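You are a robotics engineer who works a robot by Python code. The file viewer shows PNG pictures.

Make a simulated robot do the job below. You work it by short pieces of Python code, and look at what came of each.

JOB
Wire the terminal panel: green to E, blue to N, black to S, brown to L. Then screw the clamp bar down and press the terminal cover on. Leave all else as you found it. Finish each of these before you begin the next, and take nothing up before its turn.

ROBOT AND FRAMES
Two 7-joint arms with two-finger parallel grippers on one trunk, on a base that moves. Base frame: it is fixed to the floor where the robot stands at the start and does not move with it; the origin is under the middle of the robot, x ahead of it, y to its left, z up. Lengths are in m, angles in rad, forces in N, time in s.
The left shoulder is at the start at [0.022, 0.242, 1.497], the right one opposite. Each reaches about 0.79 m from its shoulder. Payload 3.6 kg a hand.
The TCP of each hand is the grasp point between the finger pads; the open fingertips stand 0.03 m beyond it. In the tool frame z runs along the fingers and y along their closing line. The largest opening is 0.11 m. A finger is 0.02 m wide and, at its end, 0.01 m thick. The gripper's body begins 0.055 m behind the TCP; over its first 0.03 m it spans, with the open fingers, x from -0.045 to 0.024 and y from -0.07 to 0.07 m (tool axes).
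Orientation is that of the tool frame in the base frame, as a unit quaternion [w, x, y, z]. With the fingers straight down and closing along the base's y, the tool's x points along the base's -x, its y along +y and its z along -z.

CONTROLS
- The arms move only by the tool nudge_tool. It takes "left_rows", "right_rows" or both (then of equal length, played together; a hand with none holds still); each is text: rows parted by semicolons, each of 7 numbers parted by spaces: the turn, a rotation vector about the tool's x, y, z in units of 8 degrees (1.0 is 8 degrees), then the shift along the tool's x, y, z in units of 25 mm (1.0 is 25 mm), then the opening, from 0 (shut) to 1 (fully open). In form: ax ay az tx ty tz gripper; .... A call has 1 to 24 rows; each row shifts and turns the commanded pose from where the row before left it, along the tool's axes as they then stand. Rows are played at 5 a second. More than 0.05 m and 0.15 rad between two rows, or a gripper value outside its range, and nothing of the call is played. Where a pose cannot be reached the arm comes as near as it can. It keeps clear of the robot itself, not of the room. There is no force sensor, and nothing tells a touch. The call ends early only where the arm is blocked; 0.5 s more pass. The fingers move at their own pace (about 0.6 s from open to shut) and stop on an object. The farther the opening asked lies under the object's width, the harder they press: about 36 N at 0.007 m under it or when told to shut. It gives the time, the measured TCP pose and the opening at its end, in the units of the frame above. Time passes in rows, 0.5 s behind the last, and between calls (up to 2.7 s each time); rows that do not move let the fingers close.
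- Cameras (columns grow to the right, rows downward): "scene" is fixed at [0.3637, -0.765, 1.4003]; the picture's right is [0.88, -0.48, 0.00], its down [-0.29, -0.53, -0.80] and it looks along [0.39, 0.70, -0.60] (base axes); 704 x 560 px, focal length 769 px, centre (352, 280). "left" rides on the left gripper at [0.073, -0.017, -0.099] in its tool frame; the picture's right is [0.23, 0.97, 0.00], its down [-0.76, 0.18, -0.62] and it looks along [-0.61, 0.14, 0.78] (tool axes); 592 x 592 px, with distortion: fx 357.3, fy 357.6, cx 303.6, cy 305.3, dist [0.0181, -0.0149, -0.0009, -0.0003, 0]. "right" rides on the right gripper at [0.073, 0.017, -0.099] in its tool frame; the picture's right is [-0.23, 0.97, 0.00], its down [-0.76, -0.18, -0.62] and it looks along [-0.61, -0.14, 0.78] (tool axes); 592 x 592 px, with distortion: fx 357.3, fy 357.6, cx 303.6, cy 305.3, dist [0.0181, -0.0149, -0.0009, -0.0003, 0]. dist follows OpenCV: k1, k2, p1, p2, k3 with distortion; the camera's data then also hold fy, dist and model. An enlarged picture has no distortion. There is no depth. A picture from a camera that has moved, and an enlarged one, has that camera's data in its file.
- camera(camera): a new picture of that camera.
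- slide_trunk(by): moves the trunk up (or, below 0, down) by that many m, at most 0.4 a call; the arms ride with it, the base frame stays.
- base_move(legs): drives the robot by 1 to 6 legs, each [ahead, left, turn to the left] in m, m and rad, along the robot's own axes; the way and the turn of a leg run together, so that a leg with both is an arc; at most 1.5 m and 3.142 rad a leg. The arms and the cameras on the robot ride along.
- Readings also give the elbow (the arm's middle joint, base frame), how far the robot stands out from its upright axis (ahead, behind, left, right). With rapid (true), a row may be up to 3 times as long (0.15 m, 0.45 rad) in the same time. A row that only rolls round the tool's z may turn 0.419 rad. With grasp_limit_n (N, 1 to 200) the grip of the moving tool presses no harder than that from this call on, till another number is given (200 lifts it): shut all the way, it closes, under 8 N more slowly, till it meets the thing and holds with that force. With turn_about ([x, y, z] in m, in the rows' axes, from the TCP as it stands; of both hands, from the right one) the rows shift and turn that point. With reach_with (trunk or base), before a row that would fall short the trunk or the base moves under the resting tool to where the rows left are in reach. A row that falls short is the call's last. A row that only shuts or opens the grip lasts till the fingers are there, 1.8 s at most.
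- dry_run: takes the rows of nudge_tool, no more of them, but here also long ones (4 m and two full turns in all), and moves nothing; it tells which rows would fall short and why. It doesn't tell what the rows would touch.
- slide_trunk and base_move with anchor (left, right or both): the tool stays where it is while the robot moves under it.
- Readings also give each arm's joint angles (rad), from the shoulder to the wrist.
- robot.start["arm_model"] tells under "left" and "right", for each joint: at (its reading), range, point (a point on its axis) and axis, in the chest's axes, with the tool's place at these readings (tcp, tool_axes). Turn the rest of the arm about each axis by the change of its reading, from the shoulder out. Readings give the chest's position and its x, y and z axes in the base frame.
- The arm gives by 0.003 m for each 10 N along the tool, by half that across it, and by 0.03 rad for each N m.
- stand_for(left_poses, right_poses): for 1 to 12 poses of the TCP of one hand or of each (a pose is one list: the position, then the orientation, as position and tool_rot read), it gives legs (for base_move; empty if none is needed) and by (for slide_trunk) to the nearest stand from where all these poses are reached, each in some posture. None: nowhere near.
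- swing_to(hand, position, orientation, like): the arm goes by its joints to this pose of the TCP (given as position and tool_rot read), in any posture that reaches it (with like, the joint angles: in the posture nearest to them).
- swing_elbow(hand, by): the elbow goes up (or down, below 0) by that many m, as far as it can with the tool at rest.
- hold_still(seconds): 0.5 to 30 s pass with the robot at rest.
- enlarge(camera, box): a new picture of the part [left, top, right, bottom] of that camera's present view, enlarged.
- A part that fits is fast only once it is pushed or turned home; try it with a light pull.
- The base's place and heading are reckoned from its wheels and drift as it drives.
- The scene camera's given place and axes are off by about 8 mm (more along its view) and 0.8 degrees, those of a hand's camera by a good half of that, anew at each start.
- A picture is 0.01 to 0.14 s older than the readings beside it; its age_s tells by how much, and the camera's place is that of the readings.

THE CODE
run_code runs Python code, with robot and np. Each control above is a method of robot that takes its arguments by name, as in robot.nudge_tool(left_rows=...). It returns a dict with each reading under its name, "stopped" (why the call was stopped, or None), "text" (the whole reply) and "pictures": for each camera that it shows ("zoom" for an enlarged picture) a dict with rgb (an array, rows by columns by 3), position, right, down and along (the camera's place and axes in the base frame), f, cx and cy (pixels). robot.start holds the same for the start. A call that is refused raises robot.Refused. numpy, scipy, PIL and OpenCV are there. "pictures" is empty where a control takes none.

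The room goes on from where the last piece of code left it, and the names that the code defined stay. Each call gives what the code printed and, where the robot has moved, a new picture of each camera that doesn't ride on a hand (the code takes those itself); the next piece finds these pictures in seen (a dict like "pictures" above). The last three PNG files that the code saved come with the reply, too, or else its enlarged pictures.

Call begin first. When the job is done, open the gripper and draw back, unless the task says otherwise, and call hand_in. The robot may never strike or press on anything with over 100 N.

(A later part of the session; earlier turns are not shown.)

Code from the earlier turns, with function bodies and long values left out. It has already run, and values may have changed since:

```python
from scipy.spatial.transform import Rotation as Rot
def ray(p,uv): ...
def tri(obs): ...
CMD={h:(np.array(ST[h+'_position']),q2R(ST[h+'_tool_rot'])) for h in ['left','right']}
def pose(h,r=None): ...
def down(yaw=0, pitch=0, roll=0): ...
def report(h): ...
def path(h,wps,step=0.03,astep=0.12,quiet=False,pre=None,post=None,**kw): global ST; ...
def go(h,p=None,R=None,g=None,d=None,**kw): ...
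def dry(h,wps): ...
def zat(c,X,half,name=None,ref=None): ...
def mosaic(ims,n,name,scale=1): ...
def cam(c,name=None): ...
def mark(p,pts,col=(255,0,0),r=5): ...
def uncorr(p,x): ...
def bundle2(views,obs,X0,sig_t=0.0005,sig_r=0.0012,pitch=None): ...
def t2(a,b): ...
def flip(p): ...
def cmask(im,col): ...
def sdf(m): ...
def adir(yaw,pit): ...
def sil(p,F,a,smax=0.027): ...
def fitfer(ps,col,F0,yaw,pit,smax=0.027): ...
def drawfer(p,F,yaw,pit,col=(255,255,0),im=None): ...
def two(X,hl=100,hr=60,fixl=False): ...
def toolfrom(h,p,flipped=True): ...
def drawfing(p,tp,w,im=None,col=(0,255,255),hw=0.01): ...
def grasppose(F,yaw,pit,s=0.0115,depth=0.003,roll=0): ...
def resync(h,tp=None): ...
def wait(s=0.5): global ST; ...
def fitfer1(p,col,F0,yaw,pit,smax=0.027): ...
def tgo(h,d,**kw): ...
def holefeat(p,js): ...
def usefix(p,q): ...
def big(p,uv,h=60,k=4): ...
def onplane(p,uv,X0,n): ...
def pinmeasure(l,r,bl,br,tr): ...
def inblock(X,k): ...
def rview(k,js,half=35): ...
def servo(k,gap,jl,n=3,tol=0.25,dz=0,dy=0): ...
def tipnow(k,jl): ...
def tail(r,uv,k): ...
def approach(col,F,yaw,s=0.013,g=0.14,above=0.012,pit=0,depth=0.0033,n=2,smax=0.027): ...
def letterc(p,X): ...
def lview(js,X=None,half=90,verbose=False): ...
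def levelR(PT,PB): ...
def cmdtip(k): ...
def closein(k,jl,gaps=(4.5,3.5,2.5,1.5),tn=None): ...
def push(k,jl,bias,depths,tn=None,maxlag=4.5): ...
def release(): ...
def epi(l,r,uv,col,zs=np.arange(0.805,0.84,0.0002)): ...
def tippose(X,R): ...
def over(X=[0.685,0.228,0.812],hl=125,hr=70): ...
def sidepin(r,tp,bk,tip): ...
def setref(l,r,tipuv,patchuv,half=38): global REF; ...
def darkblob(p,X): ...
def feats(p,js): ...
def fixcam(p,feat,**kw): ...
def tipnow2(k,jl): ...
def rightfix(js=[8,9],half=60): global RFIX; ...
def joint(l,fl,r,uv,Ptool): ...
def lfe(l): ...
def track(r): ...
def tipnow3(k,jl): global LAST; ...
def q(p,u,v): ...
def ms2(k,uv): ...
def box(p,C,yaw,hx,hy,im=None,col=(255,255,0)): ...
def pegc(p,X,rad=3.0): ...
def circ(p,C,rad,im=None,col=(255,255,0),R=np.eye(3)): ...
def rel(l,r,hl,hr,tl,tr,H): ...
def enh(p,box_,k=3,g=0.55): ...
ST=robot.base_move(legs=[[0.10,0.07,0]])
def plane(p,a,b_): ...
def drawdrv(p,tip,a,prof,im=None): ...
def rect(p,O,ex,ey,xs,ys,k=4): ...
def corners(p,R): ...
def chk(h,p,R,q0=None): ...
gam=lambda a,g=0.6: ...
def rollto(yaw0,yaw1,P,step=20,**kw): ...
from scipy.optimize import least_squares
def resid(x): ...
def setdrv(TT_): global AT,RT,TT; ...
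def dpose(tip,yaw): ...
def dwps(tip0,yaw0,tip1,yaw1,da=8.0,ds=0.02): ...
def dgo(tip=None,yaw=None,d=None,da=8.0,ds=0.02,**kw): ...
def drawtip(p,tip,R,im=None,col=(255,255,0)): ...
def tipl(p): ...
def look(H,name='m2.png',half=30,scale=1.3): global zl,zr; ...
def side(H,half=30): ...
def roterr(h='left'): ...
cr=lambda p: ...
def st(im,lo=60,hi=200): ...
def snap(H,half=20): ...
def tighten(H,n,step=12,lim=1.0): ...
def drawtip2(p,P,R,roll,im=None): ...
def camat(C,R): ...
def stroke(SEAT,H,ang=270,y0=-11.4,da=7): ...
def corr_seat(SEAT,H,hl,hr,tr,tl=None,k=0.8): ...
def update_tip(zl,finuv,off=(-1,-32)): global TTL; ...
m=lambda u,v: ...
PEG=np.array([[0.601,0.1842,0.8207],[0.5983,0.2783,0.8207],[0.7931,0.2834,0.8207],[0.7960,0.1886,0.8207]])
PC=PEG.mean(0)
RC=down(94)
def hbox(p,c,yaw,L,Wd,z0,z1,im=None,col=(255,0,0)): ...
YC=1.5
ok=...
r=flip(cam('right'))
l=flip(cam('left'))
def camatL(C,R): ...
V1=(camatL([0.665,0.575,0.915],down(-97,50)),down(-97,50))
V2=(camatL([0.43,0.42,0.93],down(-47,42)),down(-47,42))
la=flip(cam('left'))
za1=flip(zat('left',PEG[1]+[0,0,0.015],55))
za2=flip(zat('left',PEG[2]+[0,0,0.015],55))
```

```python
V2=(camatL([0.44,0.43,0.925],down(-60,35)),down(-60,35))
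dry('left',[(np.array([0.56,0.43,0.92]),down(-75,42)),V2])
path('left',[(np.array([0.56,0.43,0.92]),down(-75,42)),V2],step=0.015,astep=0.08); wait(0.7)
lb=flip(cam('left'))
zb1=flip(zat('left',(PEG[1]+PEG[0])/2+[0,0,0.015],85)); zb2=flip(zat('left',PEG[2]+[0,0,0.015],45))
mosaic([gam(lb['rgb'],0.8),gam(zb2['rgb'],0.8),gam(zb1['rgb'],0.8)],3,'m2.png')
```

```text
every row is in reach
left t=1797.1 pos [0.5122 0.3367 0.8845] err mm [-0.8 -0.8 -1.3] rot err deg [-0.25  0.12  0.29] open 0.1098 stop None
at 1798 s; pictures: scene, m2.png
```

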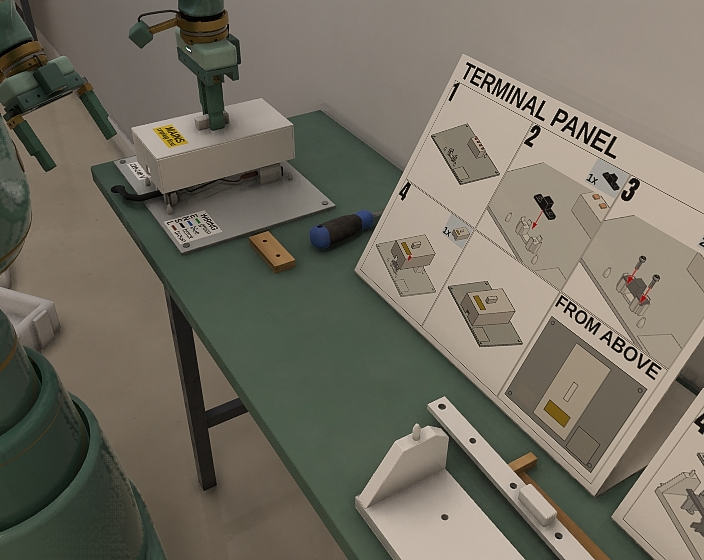

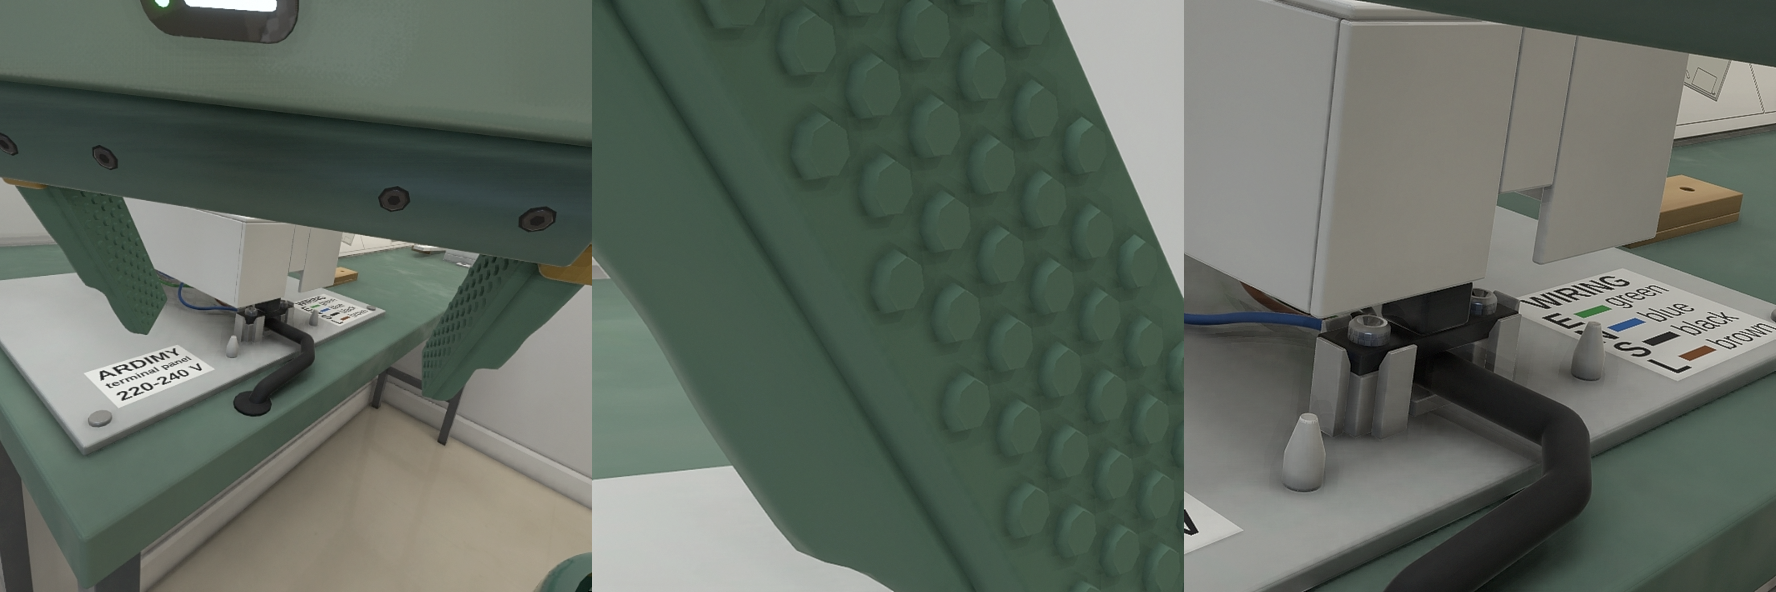

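```python
go('left',g=0.02); wait(0.7)
zb2=flip(zat('left',PEG[2]+[0,0,0.015],45))
mosaic([gam(zb2['rgb'],0.8),gam(zb1['rgb'],0.8)],2,'m2.png',scale=1.5)
```

```text
left t=1798.9 pos [0.5121 0.337  0.8846] err mm [-0.9 -0.5 -1.2] rot err deg [-0.25  0.41  0.37] open 0.0027 stop None
at 1800 s; pictures: scene, m2.png
```

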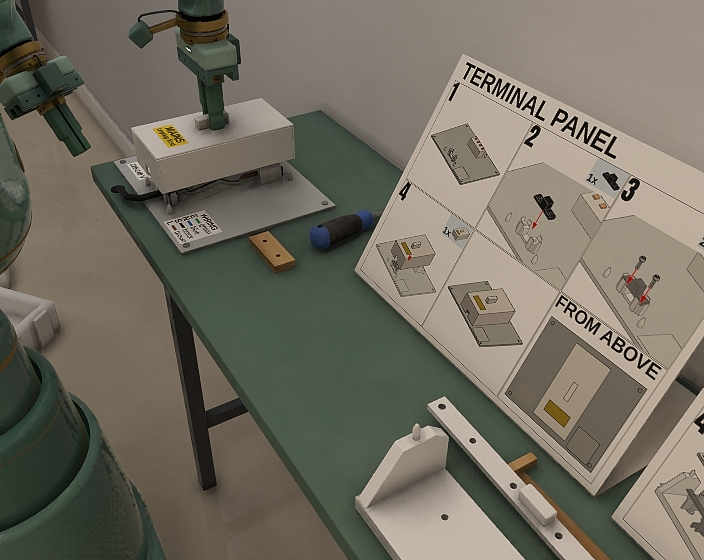

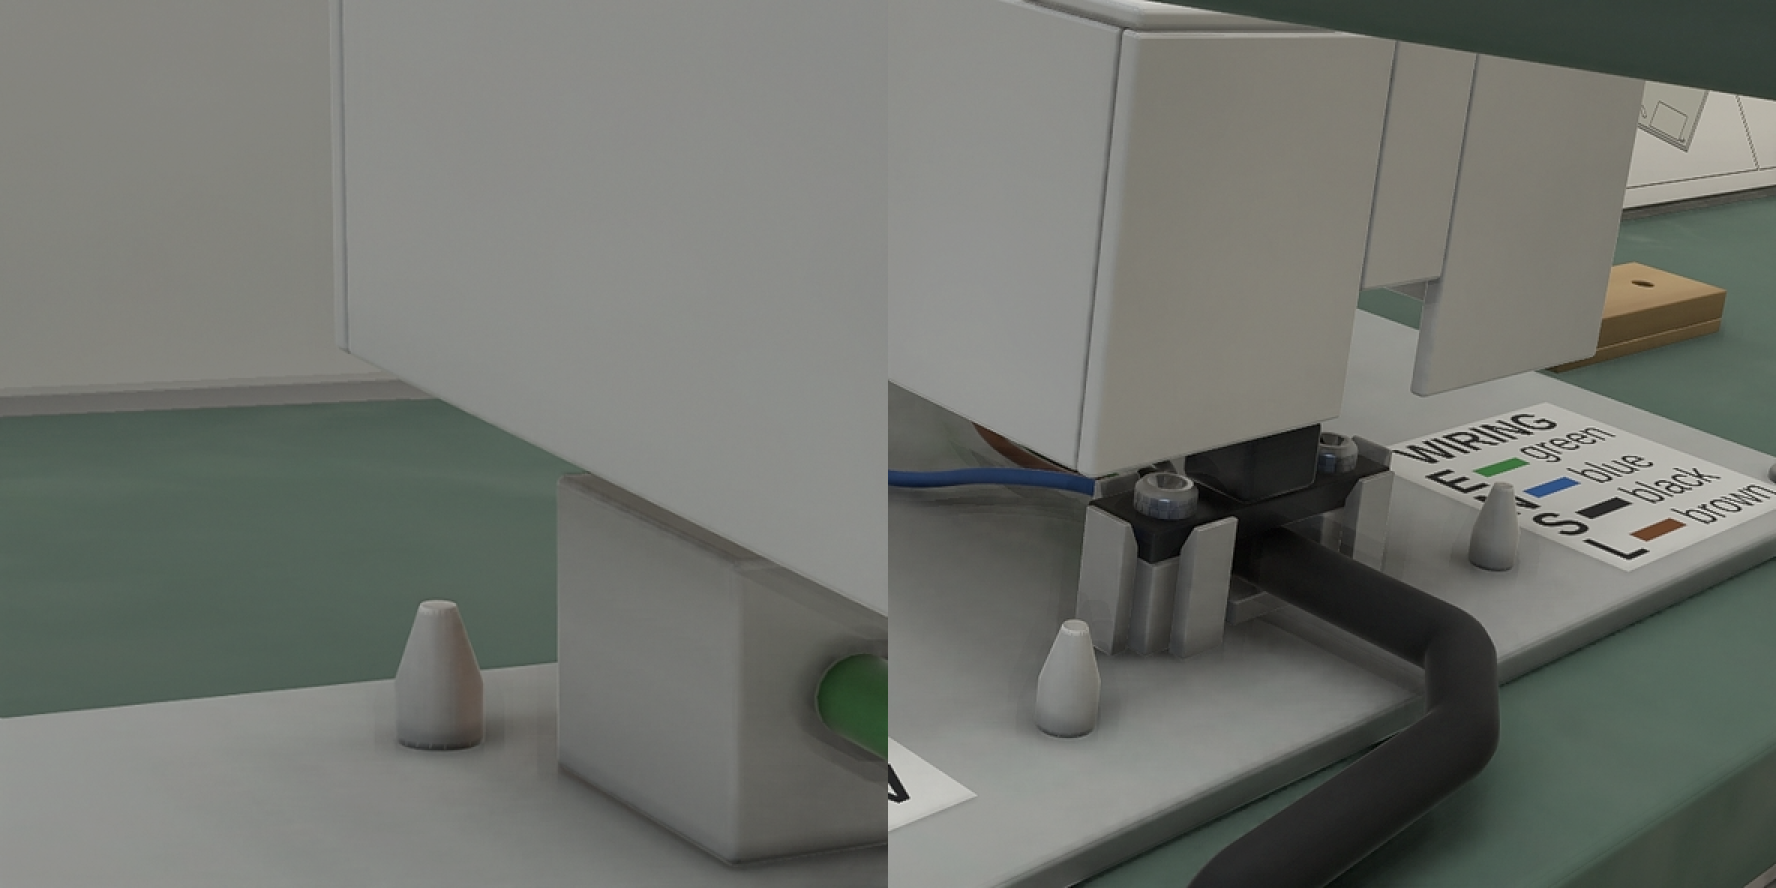

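```python
def fitcover(obs,L=0.2105,Wd=0.110):
    sg={0:(-1,-1),1:(-1,1),2:(1,1),3:(1,-1)}
    def P(x,j): return x[:3]+Rot.from_euler('zyx',x[3:6],degrees=True).as_matrix()@np.array([sg[j][0]*(L+x[6])/2,sg[j][1]*(Wd+x[7])/2,0])
    def res(x):
        o=[]
        for p,j,uv in obs:
            o_,d_=ray(p,np.array(uv,float)); v=P(x,j)-o_; o+=list(np.cross(v,d_)*1000/0.4)
        return np.array(o+[x[6]/0.0015,x[7]/0.001,x[4]/0.5,x[5]/0.5])
    s=least_squares(res,[PC[0],PC[1],0.84,1.5,0,0,0,0],x_scale=[1e-3]*3+[1]*3+[1e-3]*2); x=s.x
    print('offset mm',((x[:2]-PC[:2])*1000).round(2),'bottom z',x[2].round(4),'yaw,pitch,roll',x[3:6].round(2),'dL,dW',(x[6:]*1000).round(1),'res',(np.abs(s.fun[:-4]).max()*0.4).round(2))
    return x
ga2=fixcam(za2,{2:np.array([281.,396])},X=PEG,sig_t=0.005); ga1=fixcam(za1,{1:np.array([281.,394])},X=PEG,sig_t=0.005)
gb2=fixcam(zb2,{2:m(437,605)},X=PEG,sig_t=0.005); gb1=fixcam(zb1,{1:m(1075,625),0:m(1504,485)},X=PEG,sig_t=0.005)
x=fitcover([(ga2,2,(248,236)),(ga1,1,(372,263)),(gb2,2,m(336,347)),(gb1,1,m(1094,476)),(gb1,0,m(1596,355))])
print(tri([(ga2,np.array([248.,236])),(gb2,m(336,347))])[0]-PEG[2],tri([(ga1,np.array([372.,263])),(gb1,m(1094,476))])[0]-PEG[1])
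report('right')
```

```text
offset mm [-1.1  -0.54] bottom z 0.8451 yaw,pitch,roll [ 1.27 -0.15  0.27] dL,dW [-1.4 -0.8] res 0.22
[0.0061 0.0065 0.0249] [-0.0081  0.007   0.0244]
right t=1799.6 pos [0.6985 0.2331 0.9303] err mm [ 2.4  0.5 -0.7] rot err deg [ 0.12 -0.11 -0.24] open 0.0131 stop None
at 1800 s; pictures: none, as the robot has not moved
```

```python
go('right',R=down(YC+0.2),d=[0.001,0.0005,-0.0215],step=0.003)
go('left',g=1.0); wait(0.7)
zb1=flip(zat('left',(PEG[1]+PEG[0])/2+[0,0,0.005],75))
go('left',g=0.02); wait(0.7)
zb2=flip(zat('left',PEG[2]+[0,0,0.005],35)); report('right')
mosaic([gam(zb2['rgb'],0.8),gam(zb1['rgb'],0.8)],2,'m2.png',scale=1.5)
```

```text
right t=1801.5 pos [0.6979 0.2328 0.9072] err mm [ 0.8 -0.3 -2.3] rot err deg [ 0.12 -0.11 -0.44] open 0.0131 stop None
left t=1802.5 pos [0.513  0.3364 0.8847] err mm [-0.  -1.1 -1.1] rot err deg [-0.25  0.41  0.37] open 0.1096 stop None
left t=1804.2 pos [0.5129 0.3362 0.8843] err mm [-0.1 -1.3 -1.5] rot err deg [-0.25  0.41  0.37] open 0.0023 stop None
right t=1804.9 pos [0.6981 0.2327 0.9075] err mm [ 1.  -0.4 -2. ] rot err deg [ 0.12 -0.11 -0.44] open 0.0131 stop None
at 1805 s; pictures: scene, m2.png
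```

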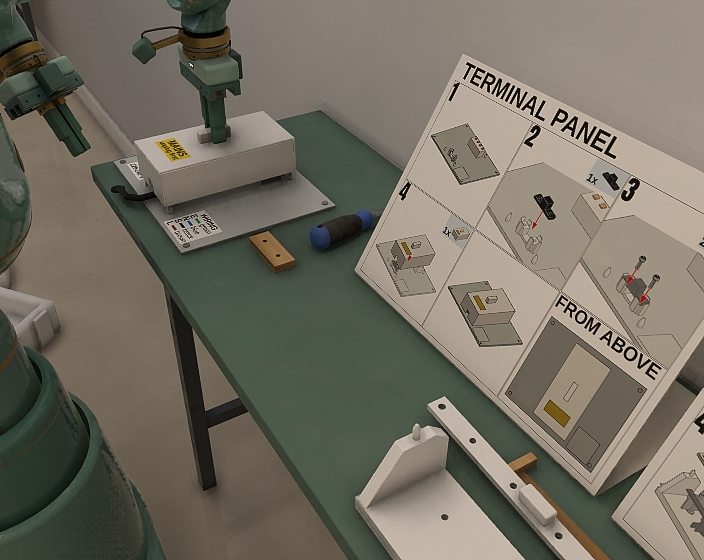

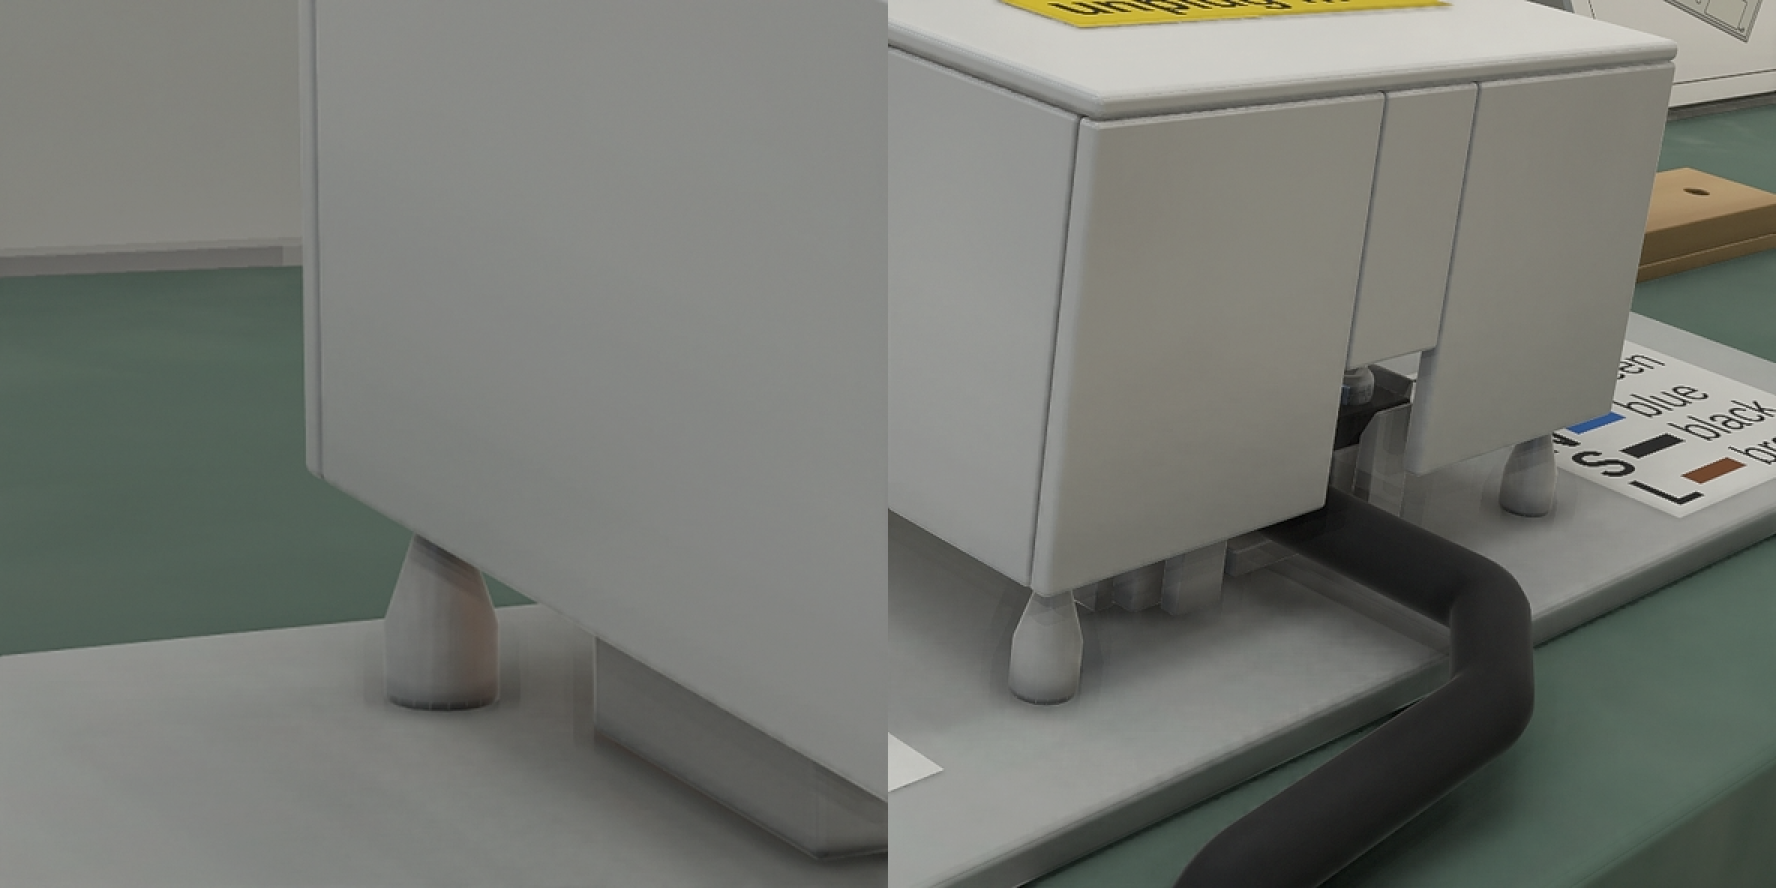

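```python
go('left',g=1.0,quiet=True)
go('right',d=[0.0013,0.0008,-0.001],step=0.001); wait(0.5); report('right')
go('right',d=[0,0,-0.008],step=0.0015); wait(0.5); report('right')
a=[gam(flip(zat('left',(PEG[1]+PEG[0])/2+[0,0,0.0],75))['rgb'],0.8),zat('scene',PC+[-0.012,-0.03,0.0],100)['rgb']]
if pose('right')[0][2]<0.9015:
    go('right',d=[0,0,-0.007],step=0.0012); wait(0.5); report('right')
    a+=[gam(flip(zat('left',(PEG[1]+PEG[0])/2+[0,0,0.0],75))['rgb'],0.8),zat('scene',PC+[-0.012,-0.03,0.0],100)['rgb']]
mosaic(a,2,'m2.png',scale=1.2)
```

```text
right t=1806.6 pos [0.7011 0.2344 0.9063] err mm [ 2.7  0.5 -2.2] rot err deg [ 0.12 -0.11 -0.44] open 0.0131 stop None
right t=1807.1 pos [0.701  0.2344 0.9063] err mm [ 2.6  0.5 -2.2] rot err deg [ 0.12 -0.11 -0.44] open 0.0131 stop None
right t=1808.5 pos [0.7009 0.235  0.9003] err mm [ 2.5  1.1 -0.2] rot err deg [-0.46  0.11  0.02] open 0.0131 stop None
right t=1809.0 pos [0.7009 0.235  0.9003] err mm [ 2.5  1.1 -0.2] rot err deg [-0.46  0.11  0.02] open 0.0131 stop None
right t=1810.5 pos [0.6992 0.235  0.8928] err mm [ 0.8  1.1 -0.7] rot err deg [-0.58  0.22  0.02] open 0.0131 stop None
right t=1811.0 pos [0.6992 0.235  0.8928] err mm [ 0.8  1.1 -0.7] rot err deg [-0.58  0.22  0.02] open 0.0131 stop None
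at 1811 s; pictures: scene, m2.png
```

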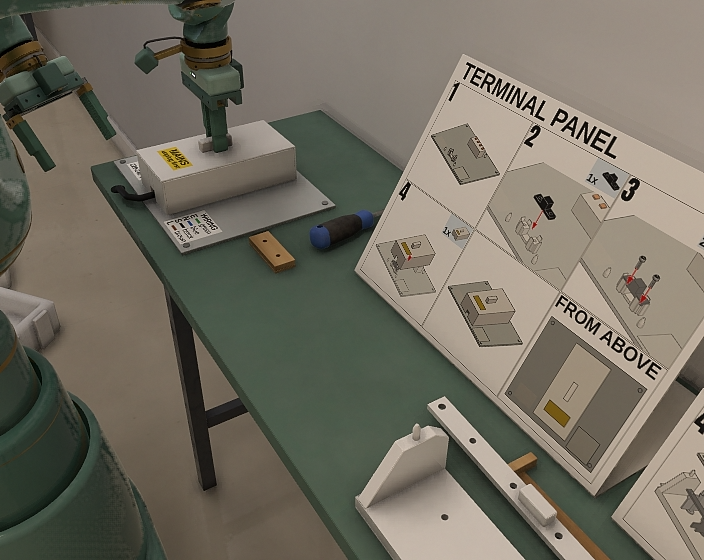

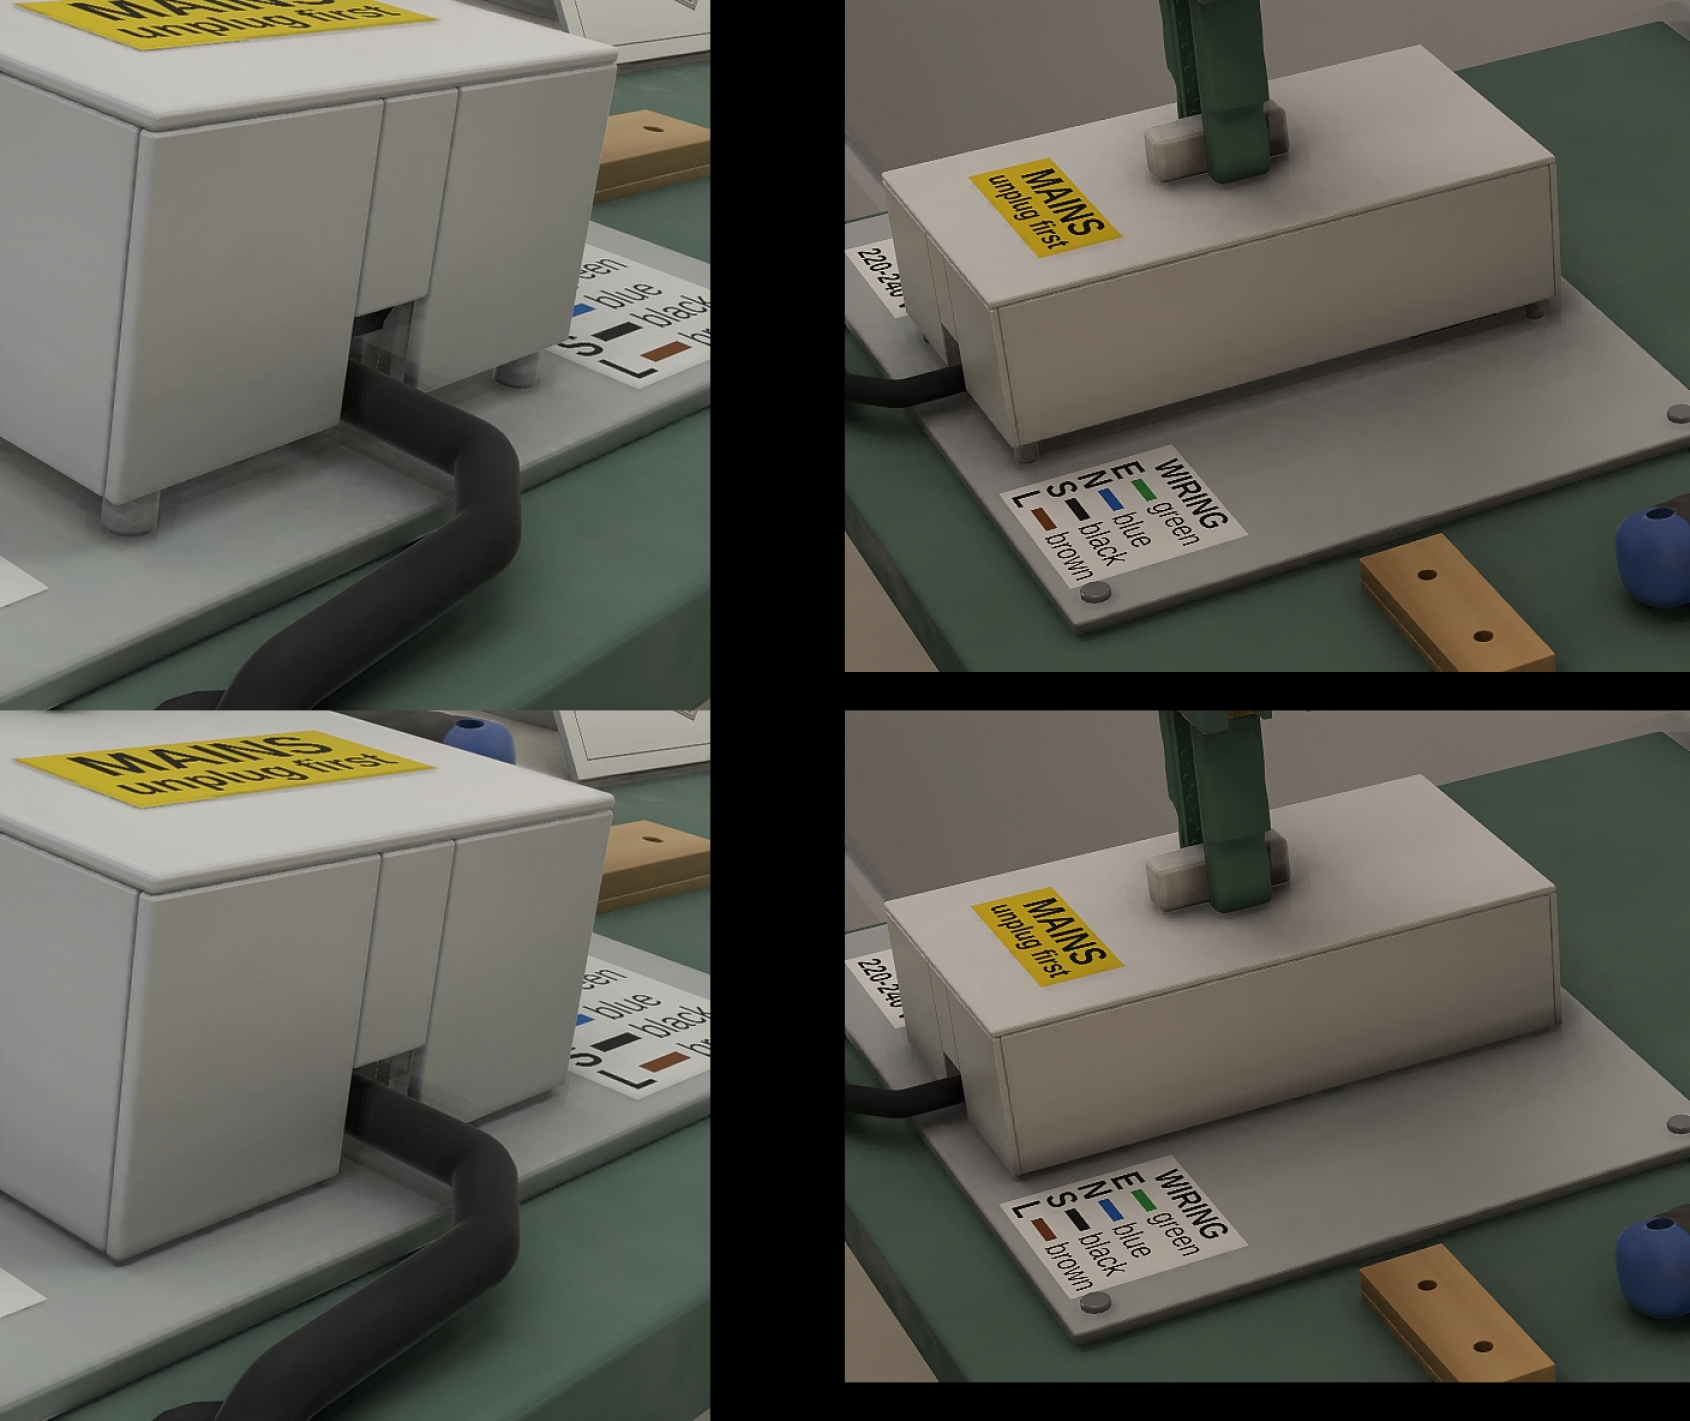

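```python
REFL=cam('left'); a=[]
for k in range(6):
    go('right',d=[0,0,-0.002],step=0.001,quiet=True); wait(0.5); report('right')
    a.append(gam(flip(zat('left',PEG[1]+[-0.005,-0.012,-0.008],32,ref=REFL))['rgb'],0.8))
mosaic(a,3,'m2.png')
```

```text
right t=1812.0 pos [0.7    0.2333 0.8927] err mm [ 1.6 -0.6  1.2] rot err deg [-0.12  0.11  0.02] open 0.0131 stop None
right t=1813.3 pos [0.7    0.2333 0.8927] err mm [ 1.6 -0.6  3.2] rot err deg [-0.12  0.11  0.02] open 0.0131 stop None
right t=1814.4 pos [0.7    0.2333 0.8927] err mm [ 1.6 -0.6  5.2] rot err deg [-0.12  0.11  0.02] open 0.0131 stop None
right t=1815.4 pos [0.7    0.2333 0.8927] err mm [ 1.6 -0.6  7.2] rot err deg [-0.11 -0.   -0.1 ] open 0.0131 stop None
right t=1816.4 pos [0.7    0.2333 0.8927] err mm [ 1.6 -0.6  9.2] rot err deg [-0.11 -0.   -0.1 ] open 0.0131 stop None
right t=1817.6 pos [0.7    0.2333 0.8927] err mm [ 1.6 -0.6 11.2] rot err deg [-0.11 -0.    0.02] open 0.0131 stop None
at 1818 s; pictures: scene, m2.png
```

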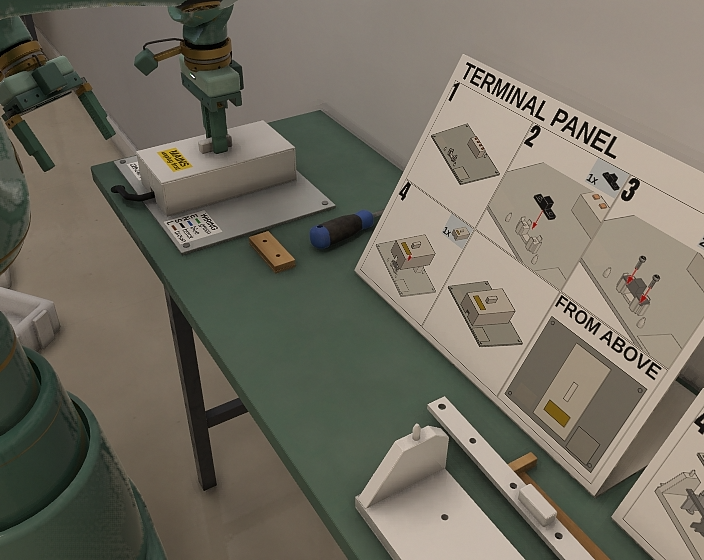

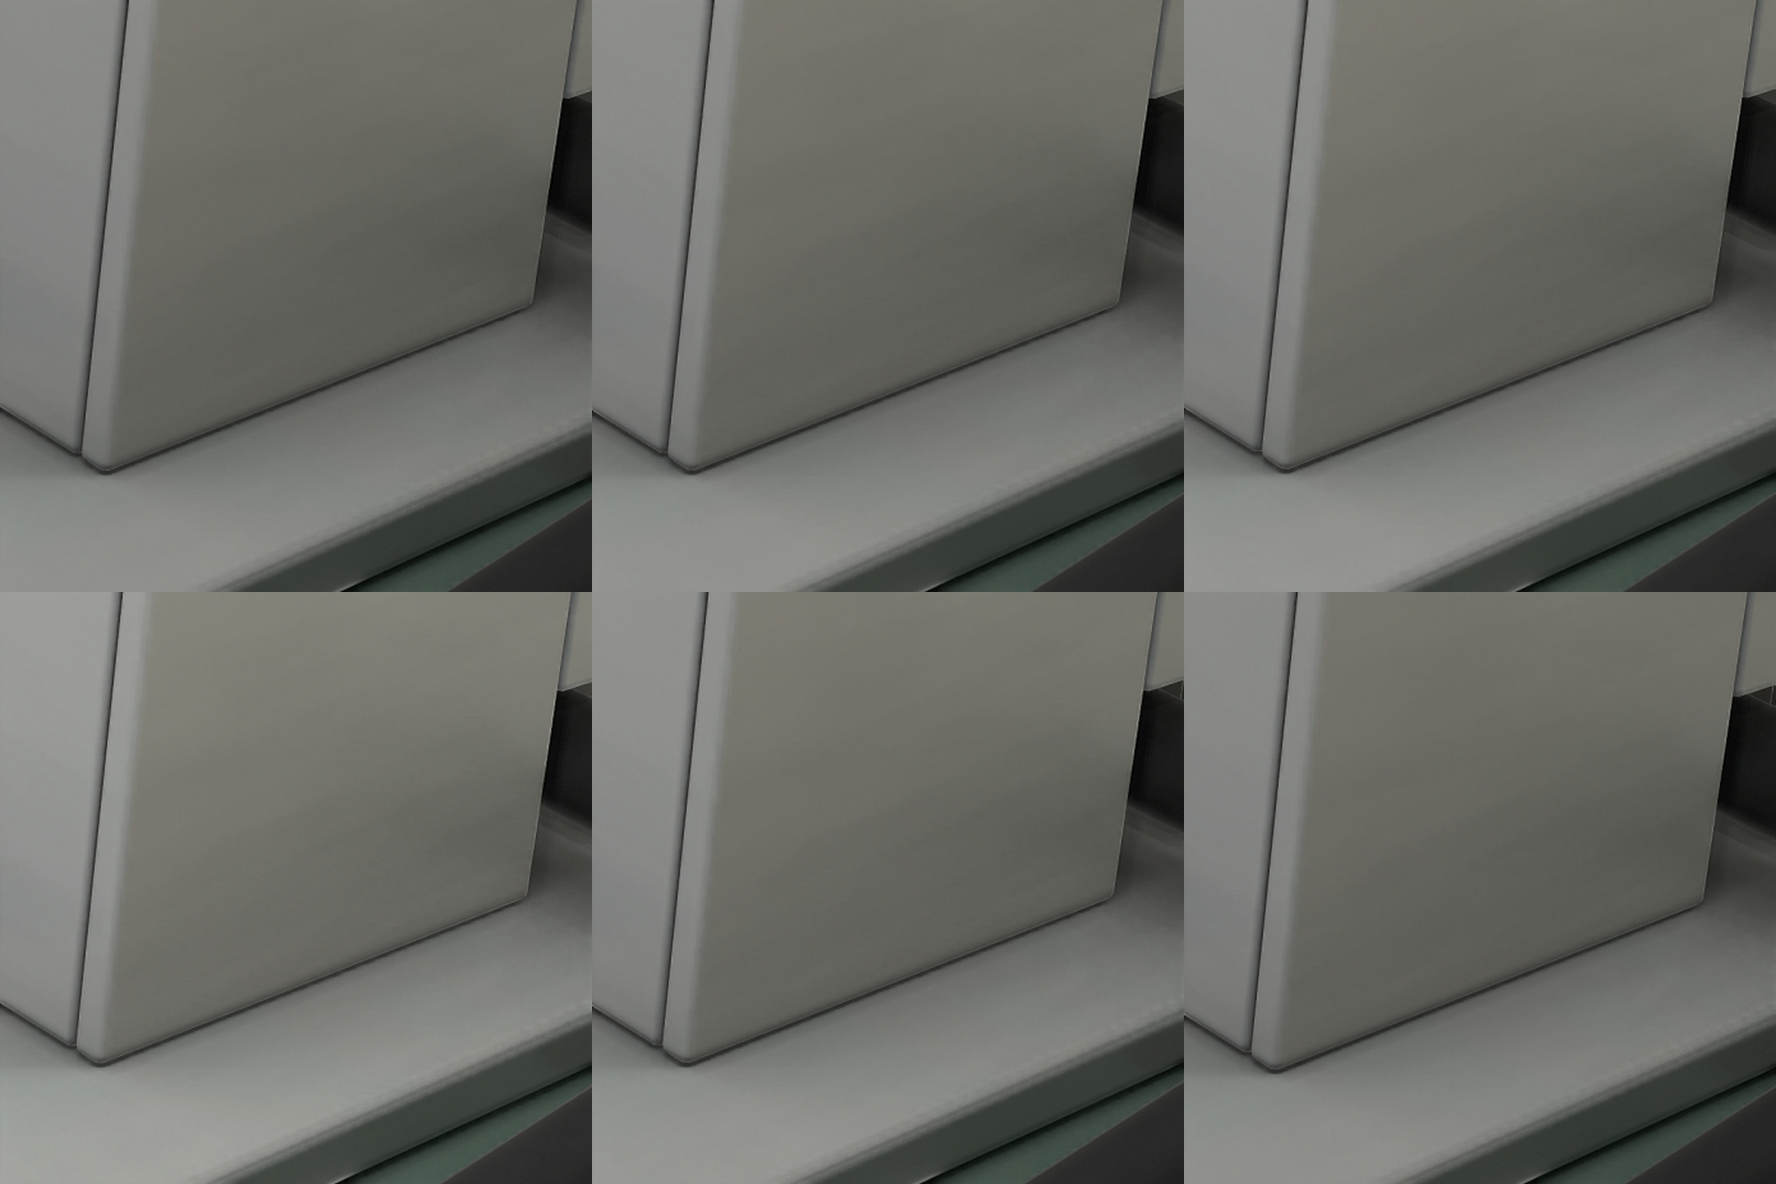

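```python
print(CMD['right'][0]); a=[]
for zc in [0.890,0.8935,0.895,0.896,0.897]:
    go('right',d=[0,0,zc-CMD['right'][0][2]],step=0.002,quiet=True); wait(0.5); report('right')
    a.append(gam(flip(zat('left',PEG[1]+[-0.005,-0.012,-0.008],32,ref=REFL))['rgb'],0.8))
    if pose('right')[0][2]>0.8945: break
mosaic(a,3,'m2.png')
```

```text
[0.6984 0.2339 0.8815]
right t=1819.3 pos [0.7    0.2333 0.8927] err mm [ 1.6 -0.6  2.7] rot err deg [-0.12  0.11  0.02] open 0.0131 stop None
right t=1820.4 pos [0.7    0.2333 0.8927] err mm [ 1.6 -0.6 -0.8] rot err deg [-0.12  0.11  0.02] open 0.0131 stop None
right t=1821.2 pos [0.7    0.2333 0.8927] err mm [ 1.6 -0.6 -2.3] rot err deg [-0.12  0.11  0.02] open 0.0131 stop None
right t=1822.1 pos [0.7    0.2332 0.8927] err mm [ 1.6 -0.7 -3.3] rot err deg [-0.12  0.11  0.02] open 0.0131 stop None
right t=1823.1 pos [0.6995 0.2335 0.896 ] err mm [ 1.1 -0.4 -1. ] rot err deg [-0.35  0.22  0.02] open 0.0131 stop None
at 1823 s; pictures: scene, m2.png
```

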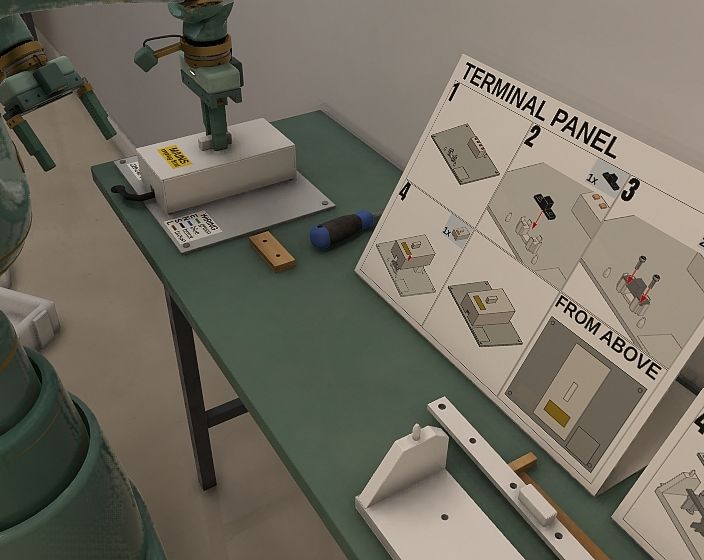

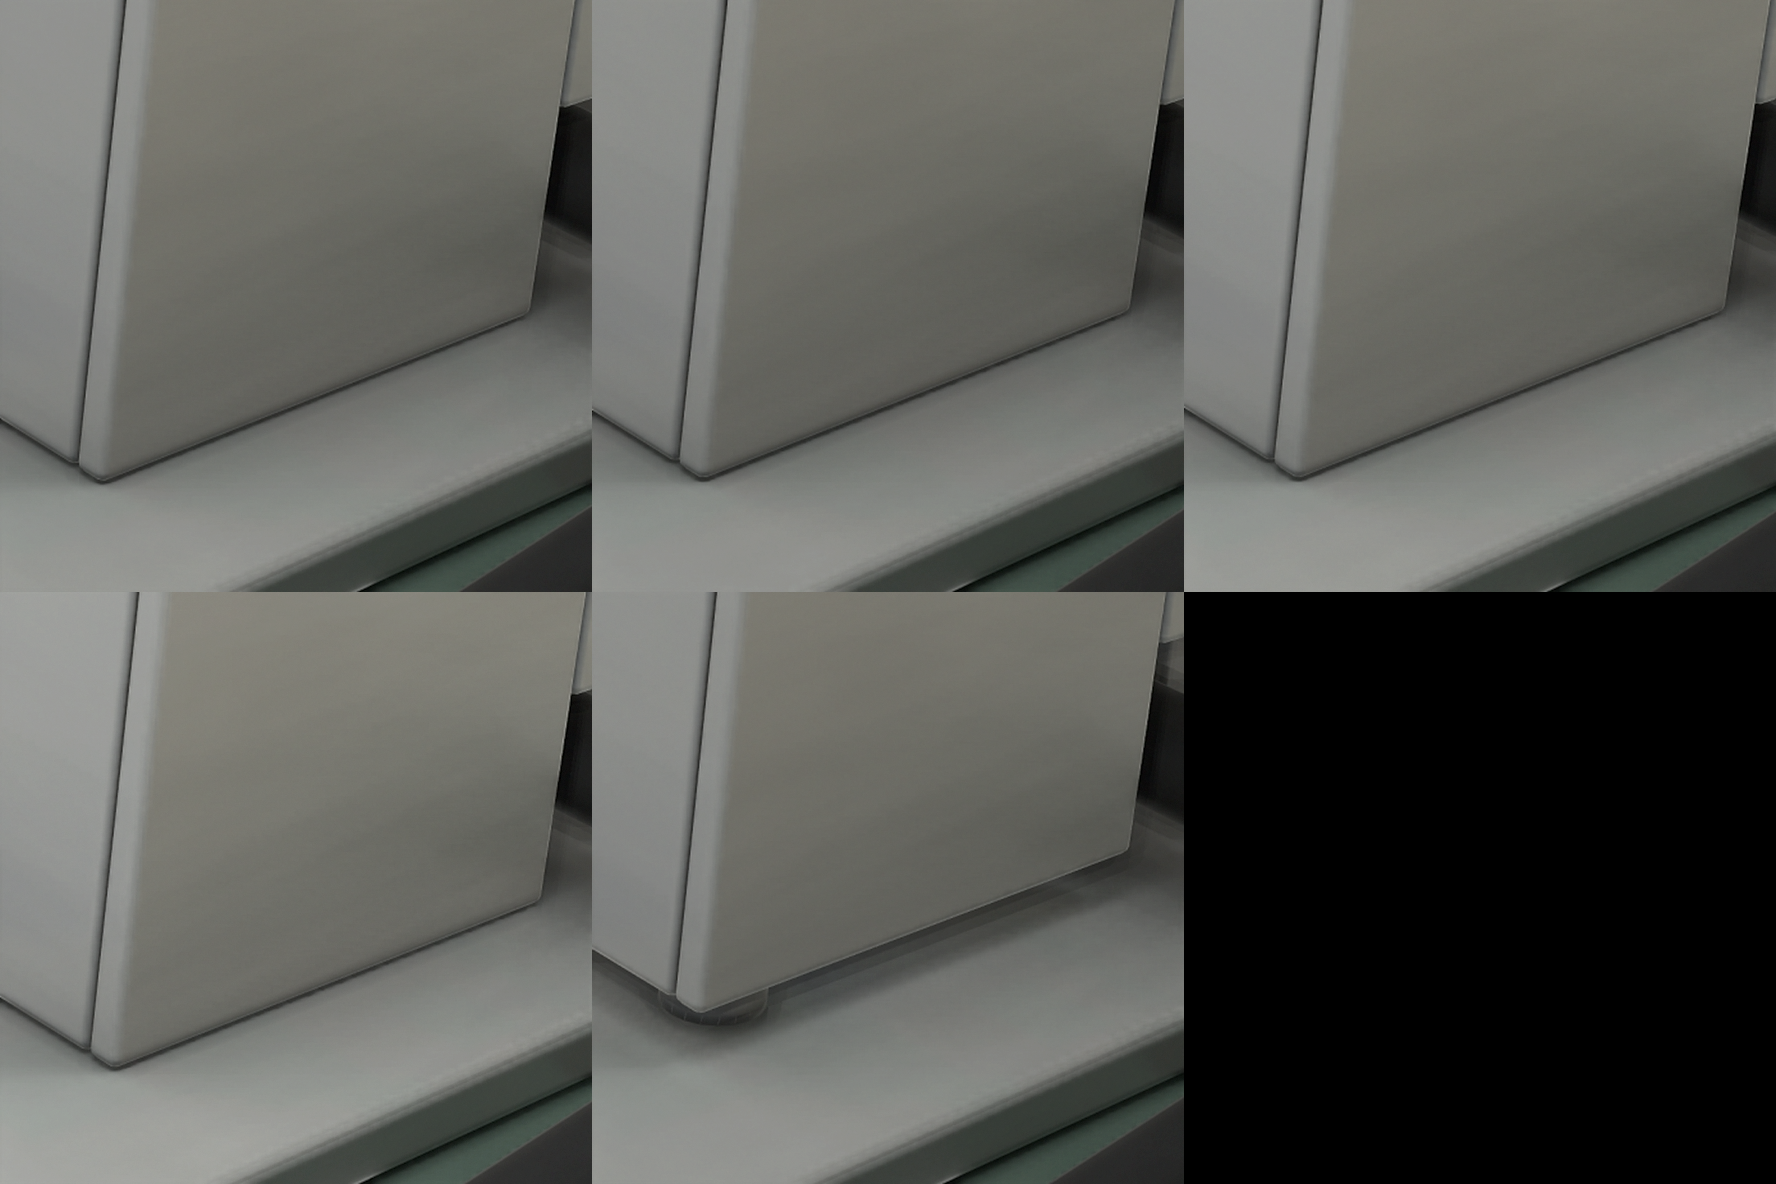

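```python
a=[]
for zc in [0.8945,0.8925,0.890,0.886,0.882]:
    go('right',d=[0,0,zc-CMD['right'][0][2]],step=0.001,quiet=True); wait(0.5); report('right')
    a.append(gam(flip(zat('left',PEG[1]+[-0.005,-0.012,-0.008],32,ref=REFL))['rgb'],0.8))
wait(0.7)
zhome=pose('right')[0][2]
go('right',d=[0,0,zhome+0.0003-CMD['right'][0][2]],step=0.0015,quiet=True); wait(0.5); report('right')
a.append(gam(flip(zat('left',PEG[1]+[-0.005,-0.012,-0.008],32,ref=REFL))['rgb'],0.8))
mosaic(a,3,'m2.png')
```

```text
right t=1824.3 pos [0.6994 0.2346 0.8946] err mm [1.  0.7 0.1] rot err deg [-0.35  0.22  0.02] open 0.0131 stop None
right t=1825.5 pos [0.6997 0.2348 0.8925] err mm [1.3 0.9 0. ] rot err deg [-0.23  0.11  0.02] open 0.0131 stop None
right t=1826.7 pos [0.6997 0.2348 0.8925] err mm [1.3 0.9 2.5] rot err deg [-0.23  0.11  0.02] open 0.0131 stop None
right t=1828.2 pos [0.6997 0.2346 0.8923] err mm [1.3 0.7 6.3] rot err deg [-0.    0.11 -0.1 ] open 0.0131 stop None
right t=1829.6 pos [0.6997 0.2346 0.8923] err mm [ 1.3  0.7 10.3] rot err deg [-0.    0.11 -0.1 ] open 0.0131 stop None
right t=1832.6 pos [0.6997 0.2347 0.8924] err mm [ 1.3  0.8 -0.2] rot err deg [-0.12  0.11 -0.1 ] open 0.0131 stop None
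at 1833 s; pictures: scene, m2.png
```

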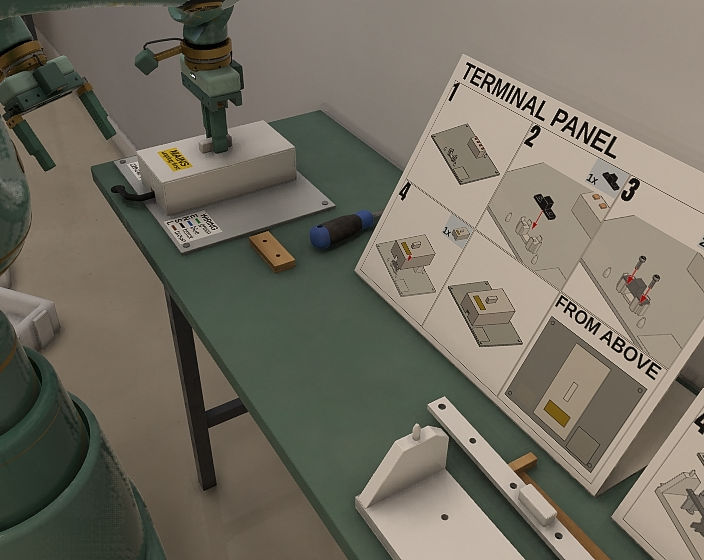

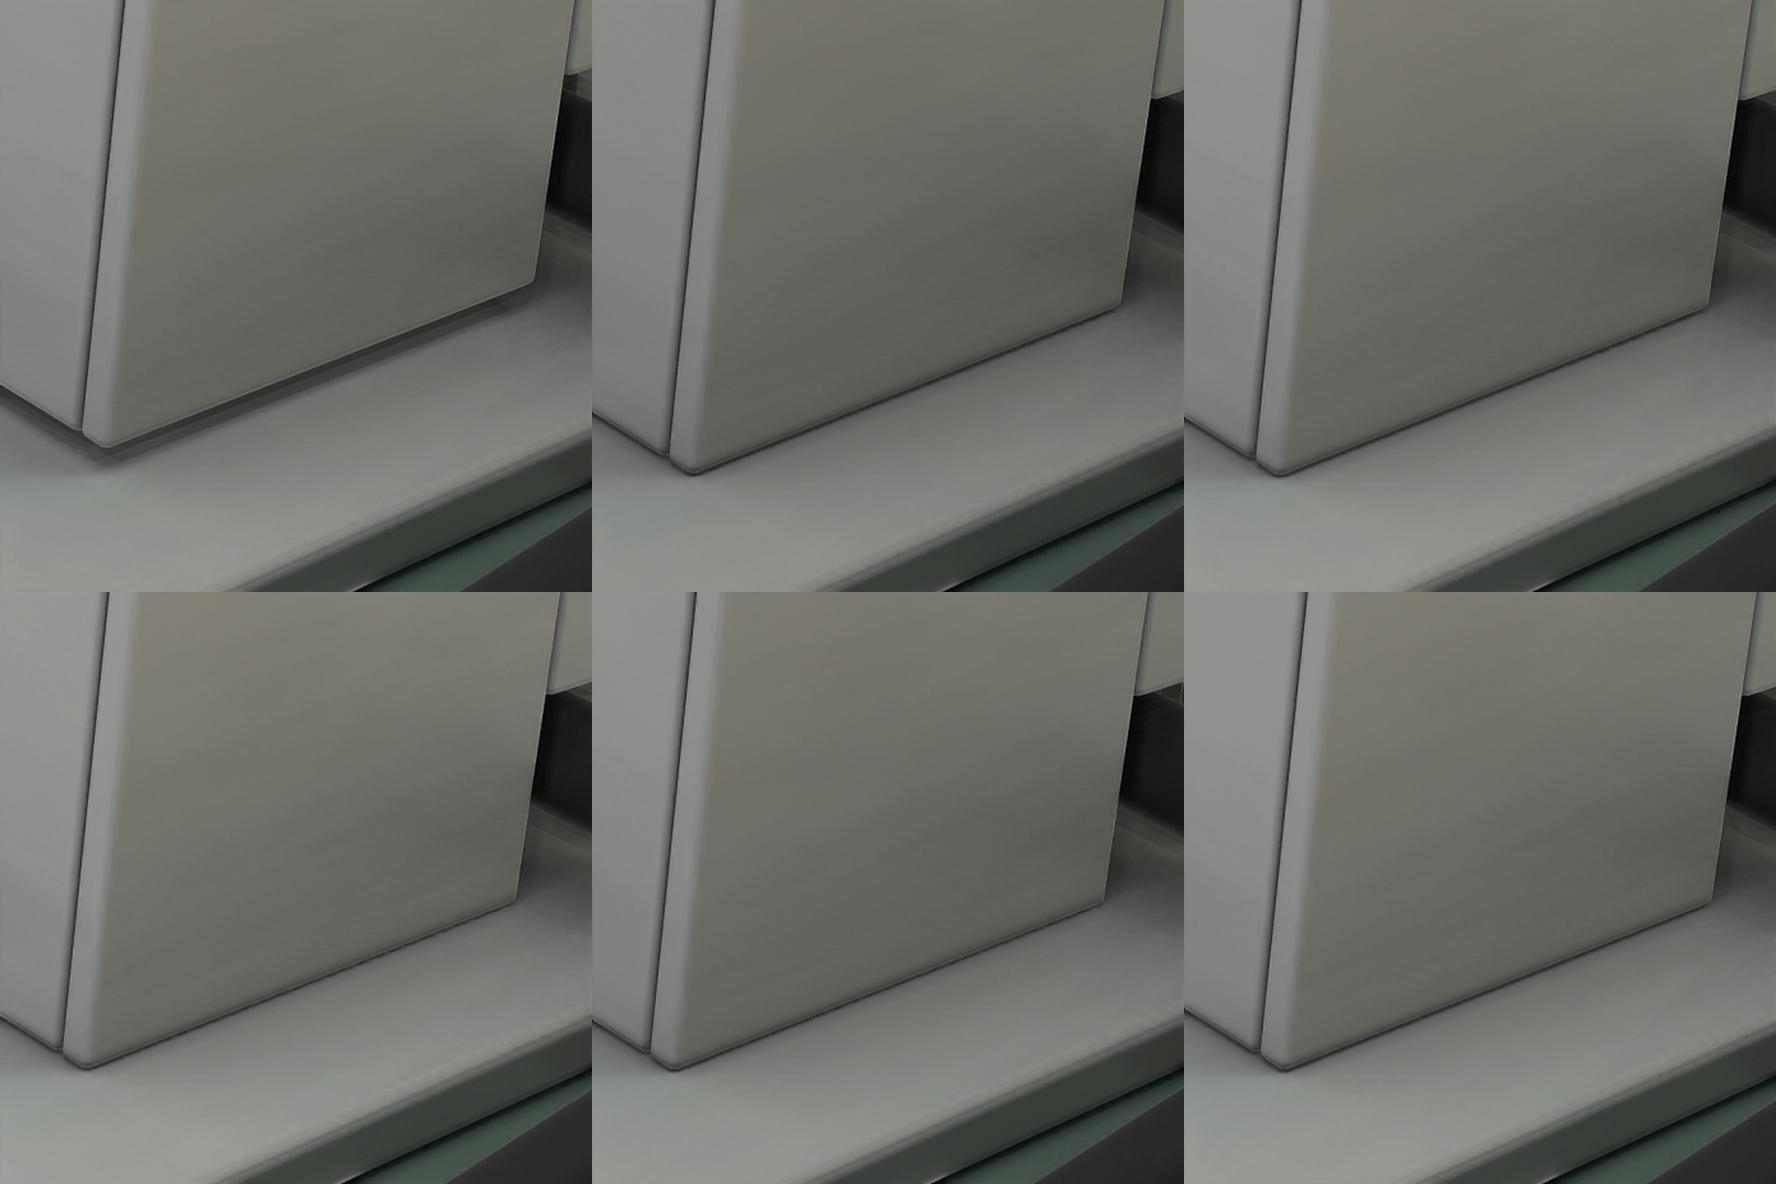

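```python
a=[]
go('right',d=[0,0,0.8950-CMD['right'][0][2]],step=0.001,quiet=True); wait(0.8); report('right')
a.append(gam(flip(zat('left',PEG[1]+[-0.005,-0.012,-0.008],32,ref=REFL))['rgb'],0.8))
go('right',d=[0,0,0.882-CMD['right'][0][2]],step=0.0015,quiet=True); wait(0.8); report('right')
go('right',d=[0,0,0.8905-CMD['right'][0][2]],step=0.0015,quiet=True); wait(0.5); report('right')
go('right',g=0.2); wait(0.5); go('right',g=0.4); wait(0.5); report('right')
go('right',d=[0,0,0.035],step=0.005)
go('right',d=[0,0,0.06],step=0.015); wait(0.5)
a.append(gam(flip(zat('left',PEG[1]+[-0.005,-0.012,-0.008],32,ref=REFL))['rgb'],0.8))
a.append(gam(flip(zat('left',(PEG[1]+PEG[0])/2,85))['rgb'],0.8))
a.append(zat('scene',PC+[-0.012,-0.03,0.0],100)['rgb'])
mosaic(a,2,'m2.png',scale=1.2)
```

```text
right t=1834.3 pos [0.6998 0.2341 0.8947] err mm [ 1.4  0.2 -0.3] rot err deg [-0.35  0.11  0.02] open 0.0131 stop None
right t=1837.0 pos [0.6995 0.2341 0.8919] err mm [1.1 0.2 9.9] rot err deg [-0.11 -0.    0.02] open 0.0131 stop None
right t=1838.9 pos [0.6996 0.2341 0.8919] err mm [1.2 0.2 1.4] rot err deg [-0.11 -0.    0.02] open 0.0131 stop None
right t=1839.5 pos [0.7001 0.2349 0.8923] err mm [1.7 1.  1.8] rot err deg [-0.11 -0.    0.02] open 0.0221 stop None
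right t=1840.6 pos [0.6999 0.2339 0.8923] err mm [ 1.5 -0.   1.8] rot err deg [0.   0.   0.02] open 0.0441 stop None
right t=1841.1 pos [0.6999 0.2339 0.8923] err mm [ 1.5 -0.   1.8] rot err deg [0.   0.   0.02] open 0.0441 stop None
right t=1842.8 pos [0.6991 0.2336 0.9257] err mm [ 0.7 -0.3  0.2] rot err deg [-0.11 -0.    0.02] open 0.0441 stop None
right t=1844.0 pos [0.6995 0.2337 0.9847] err mm [ 1.1 -0.2 -0.8] rot err deg [0.   0.   0.02] open 0.0441 stop None
at 1845 s; pictures: scene, m2.png
```

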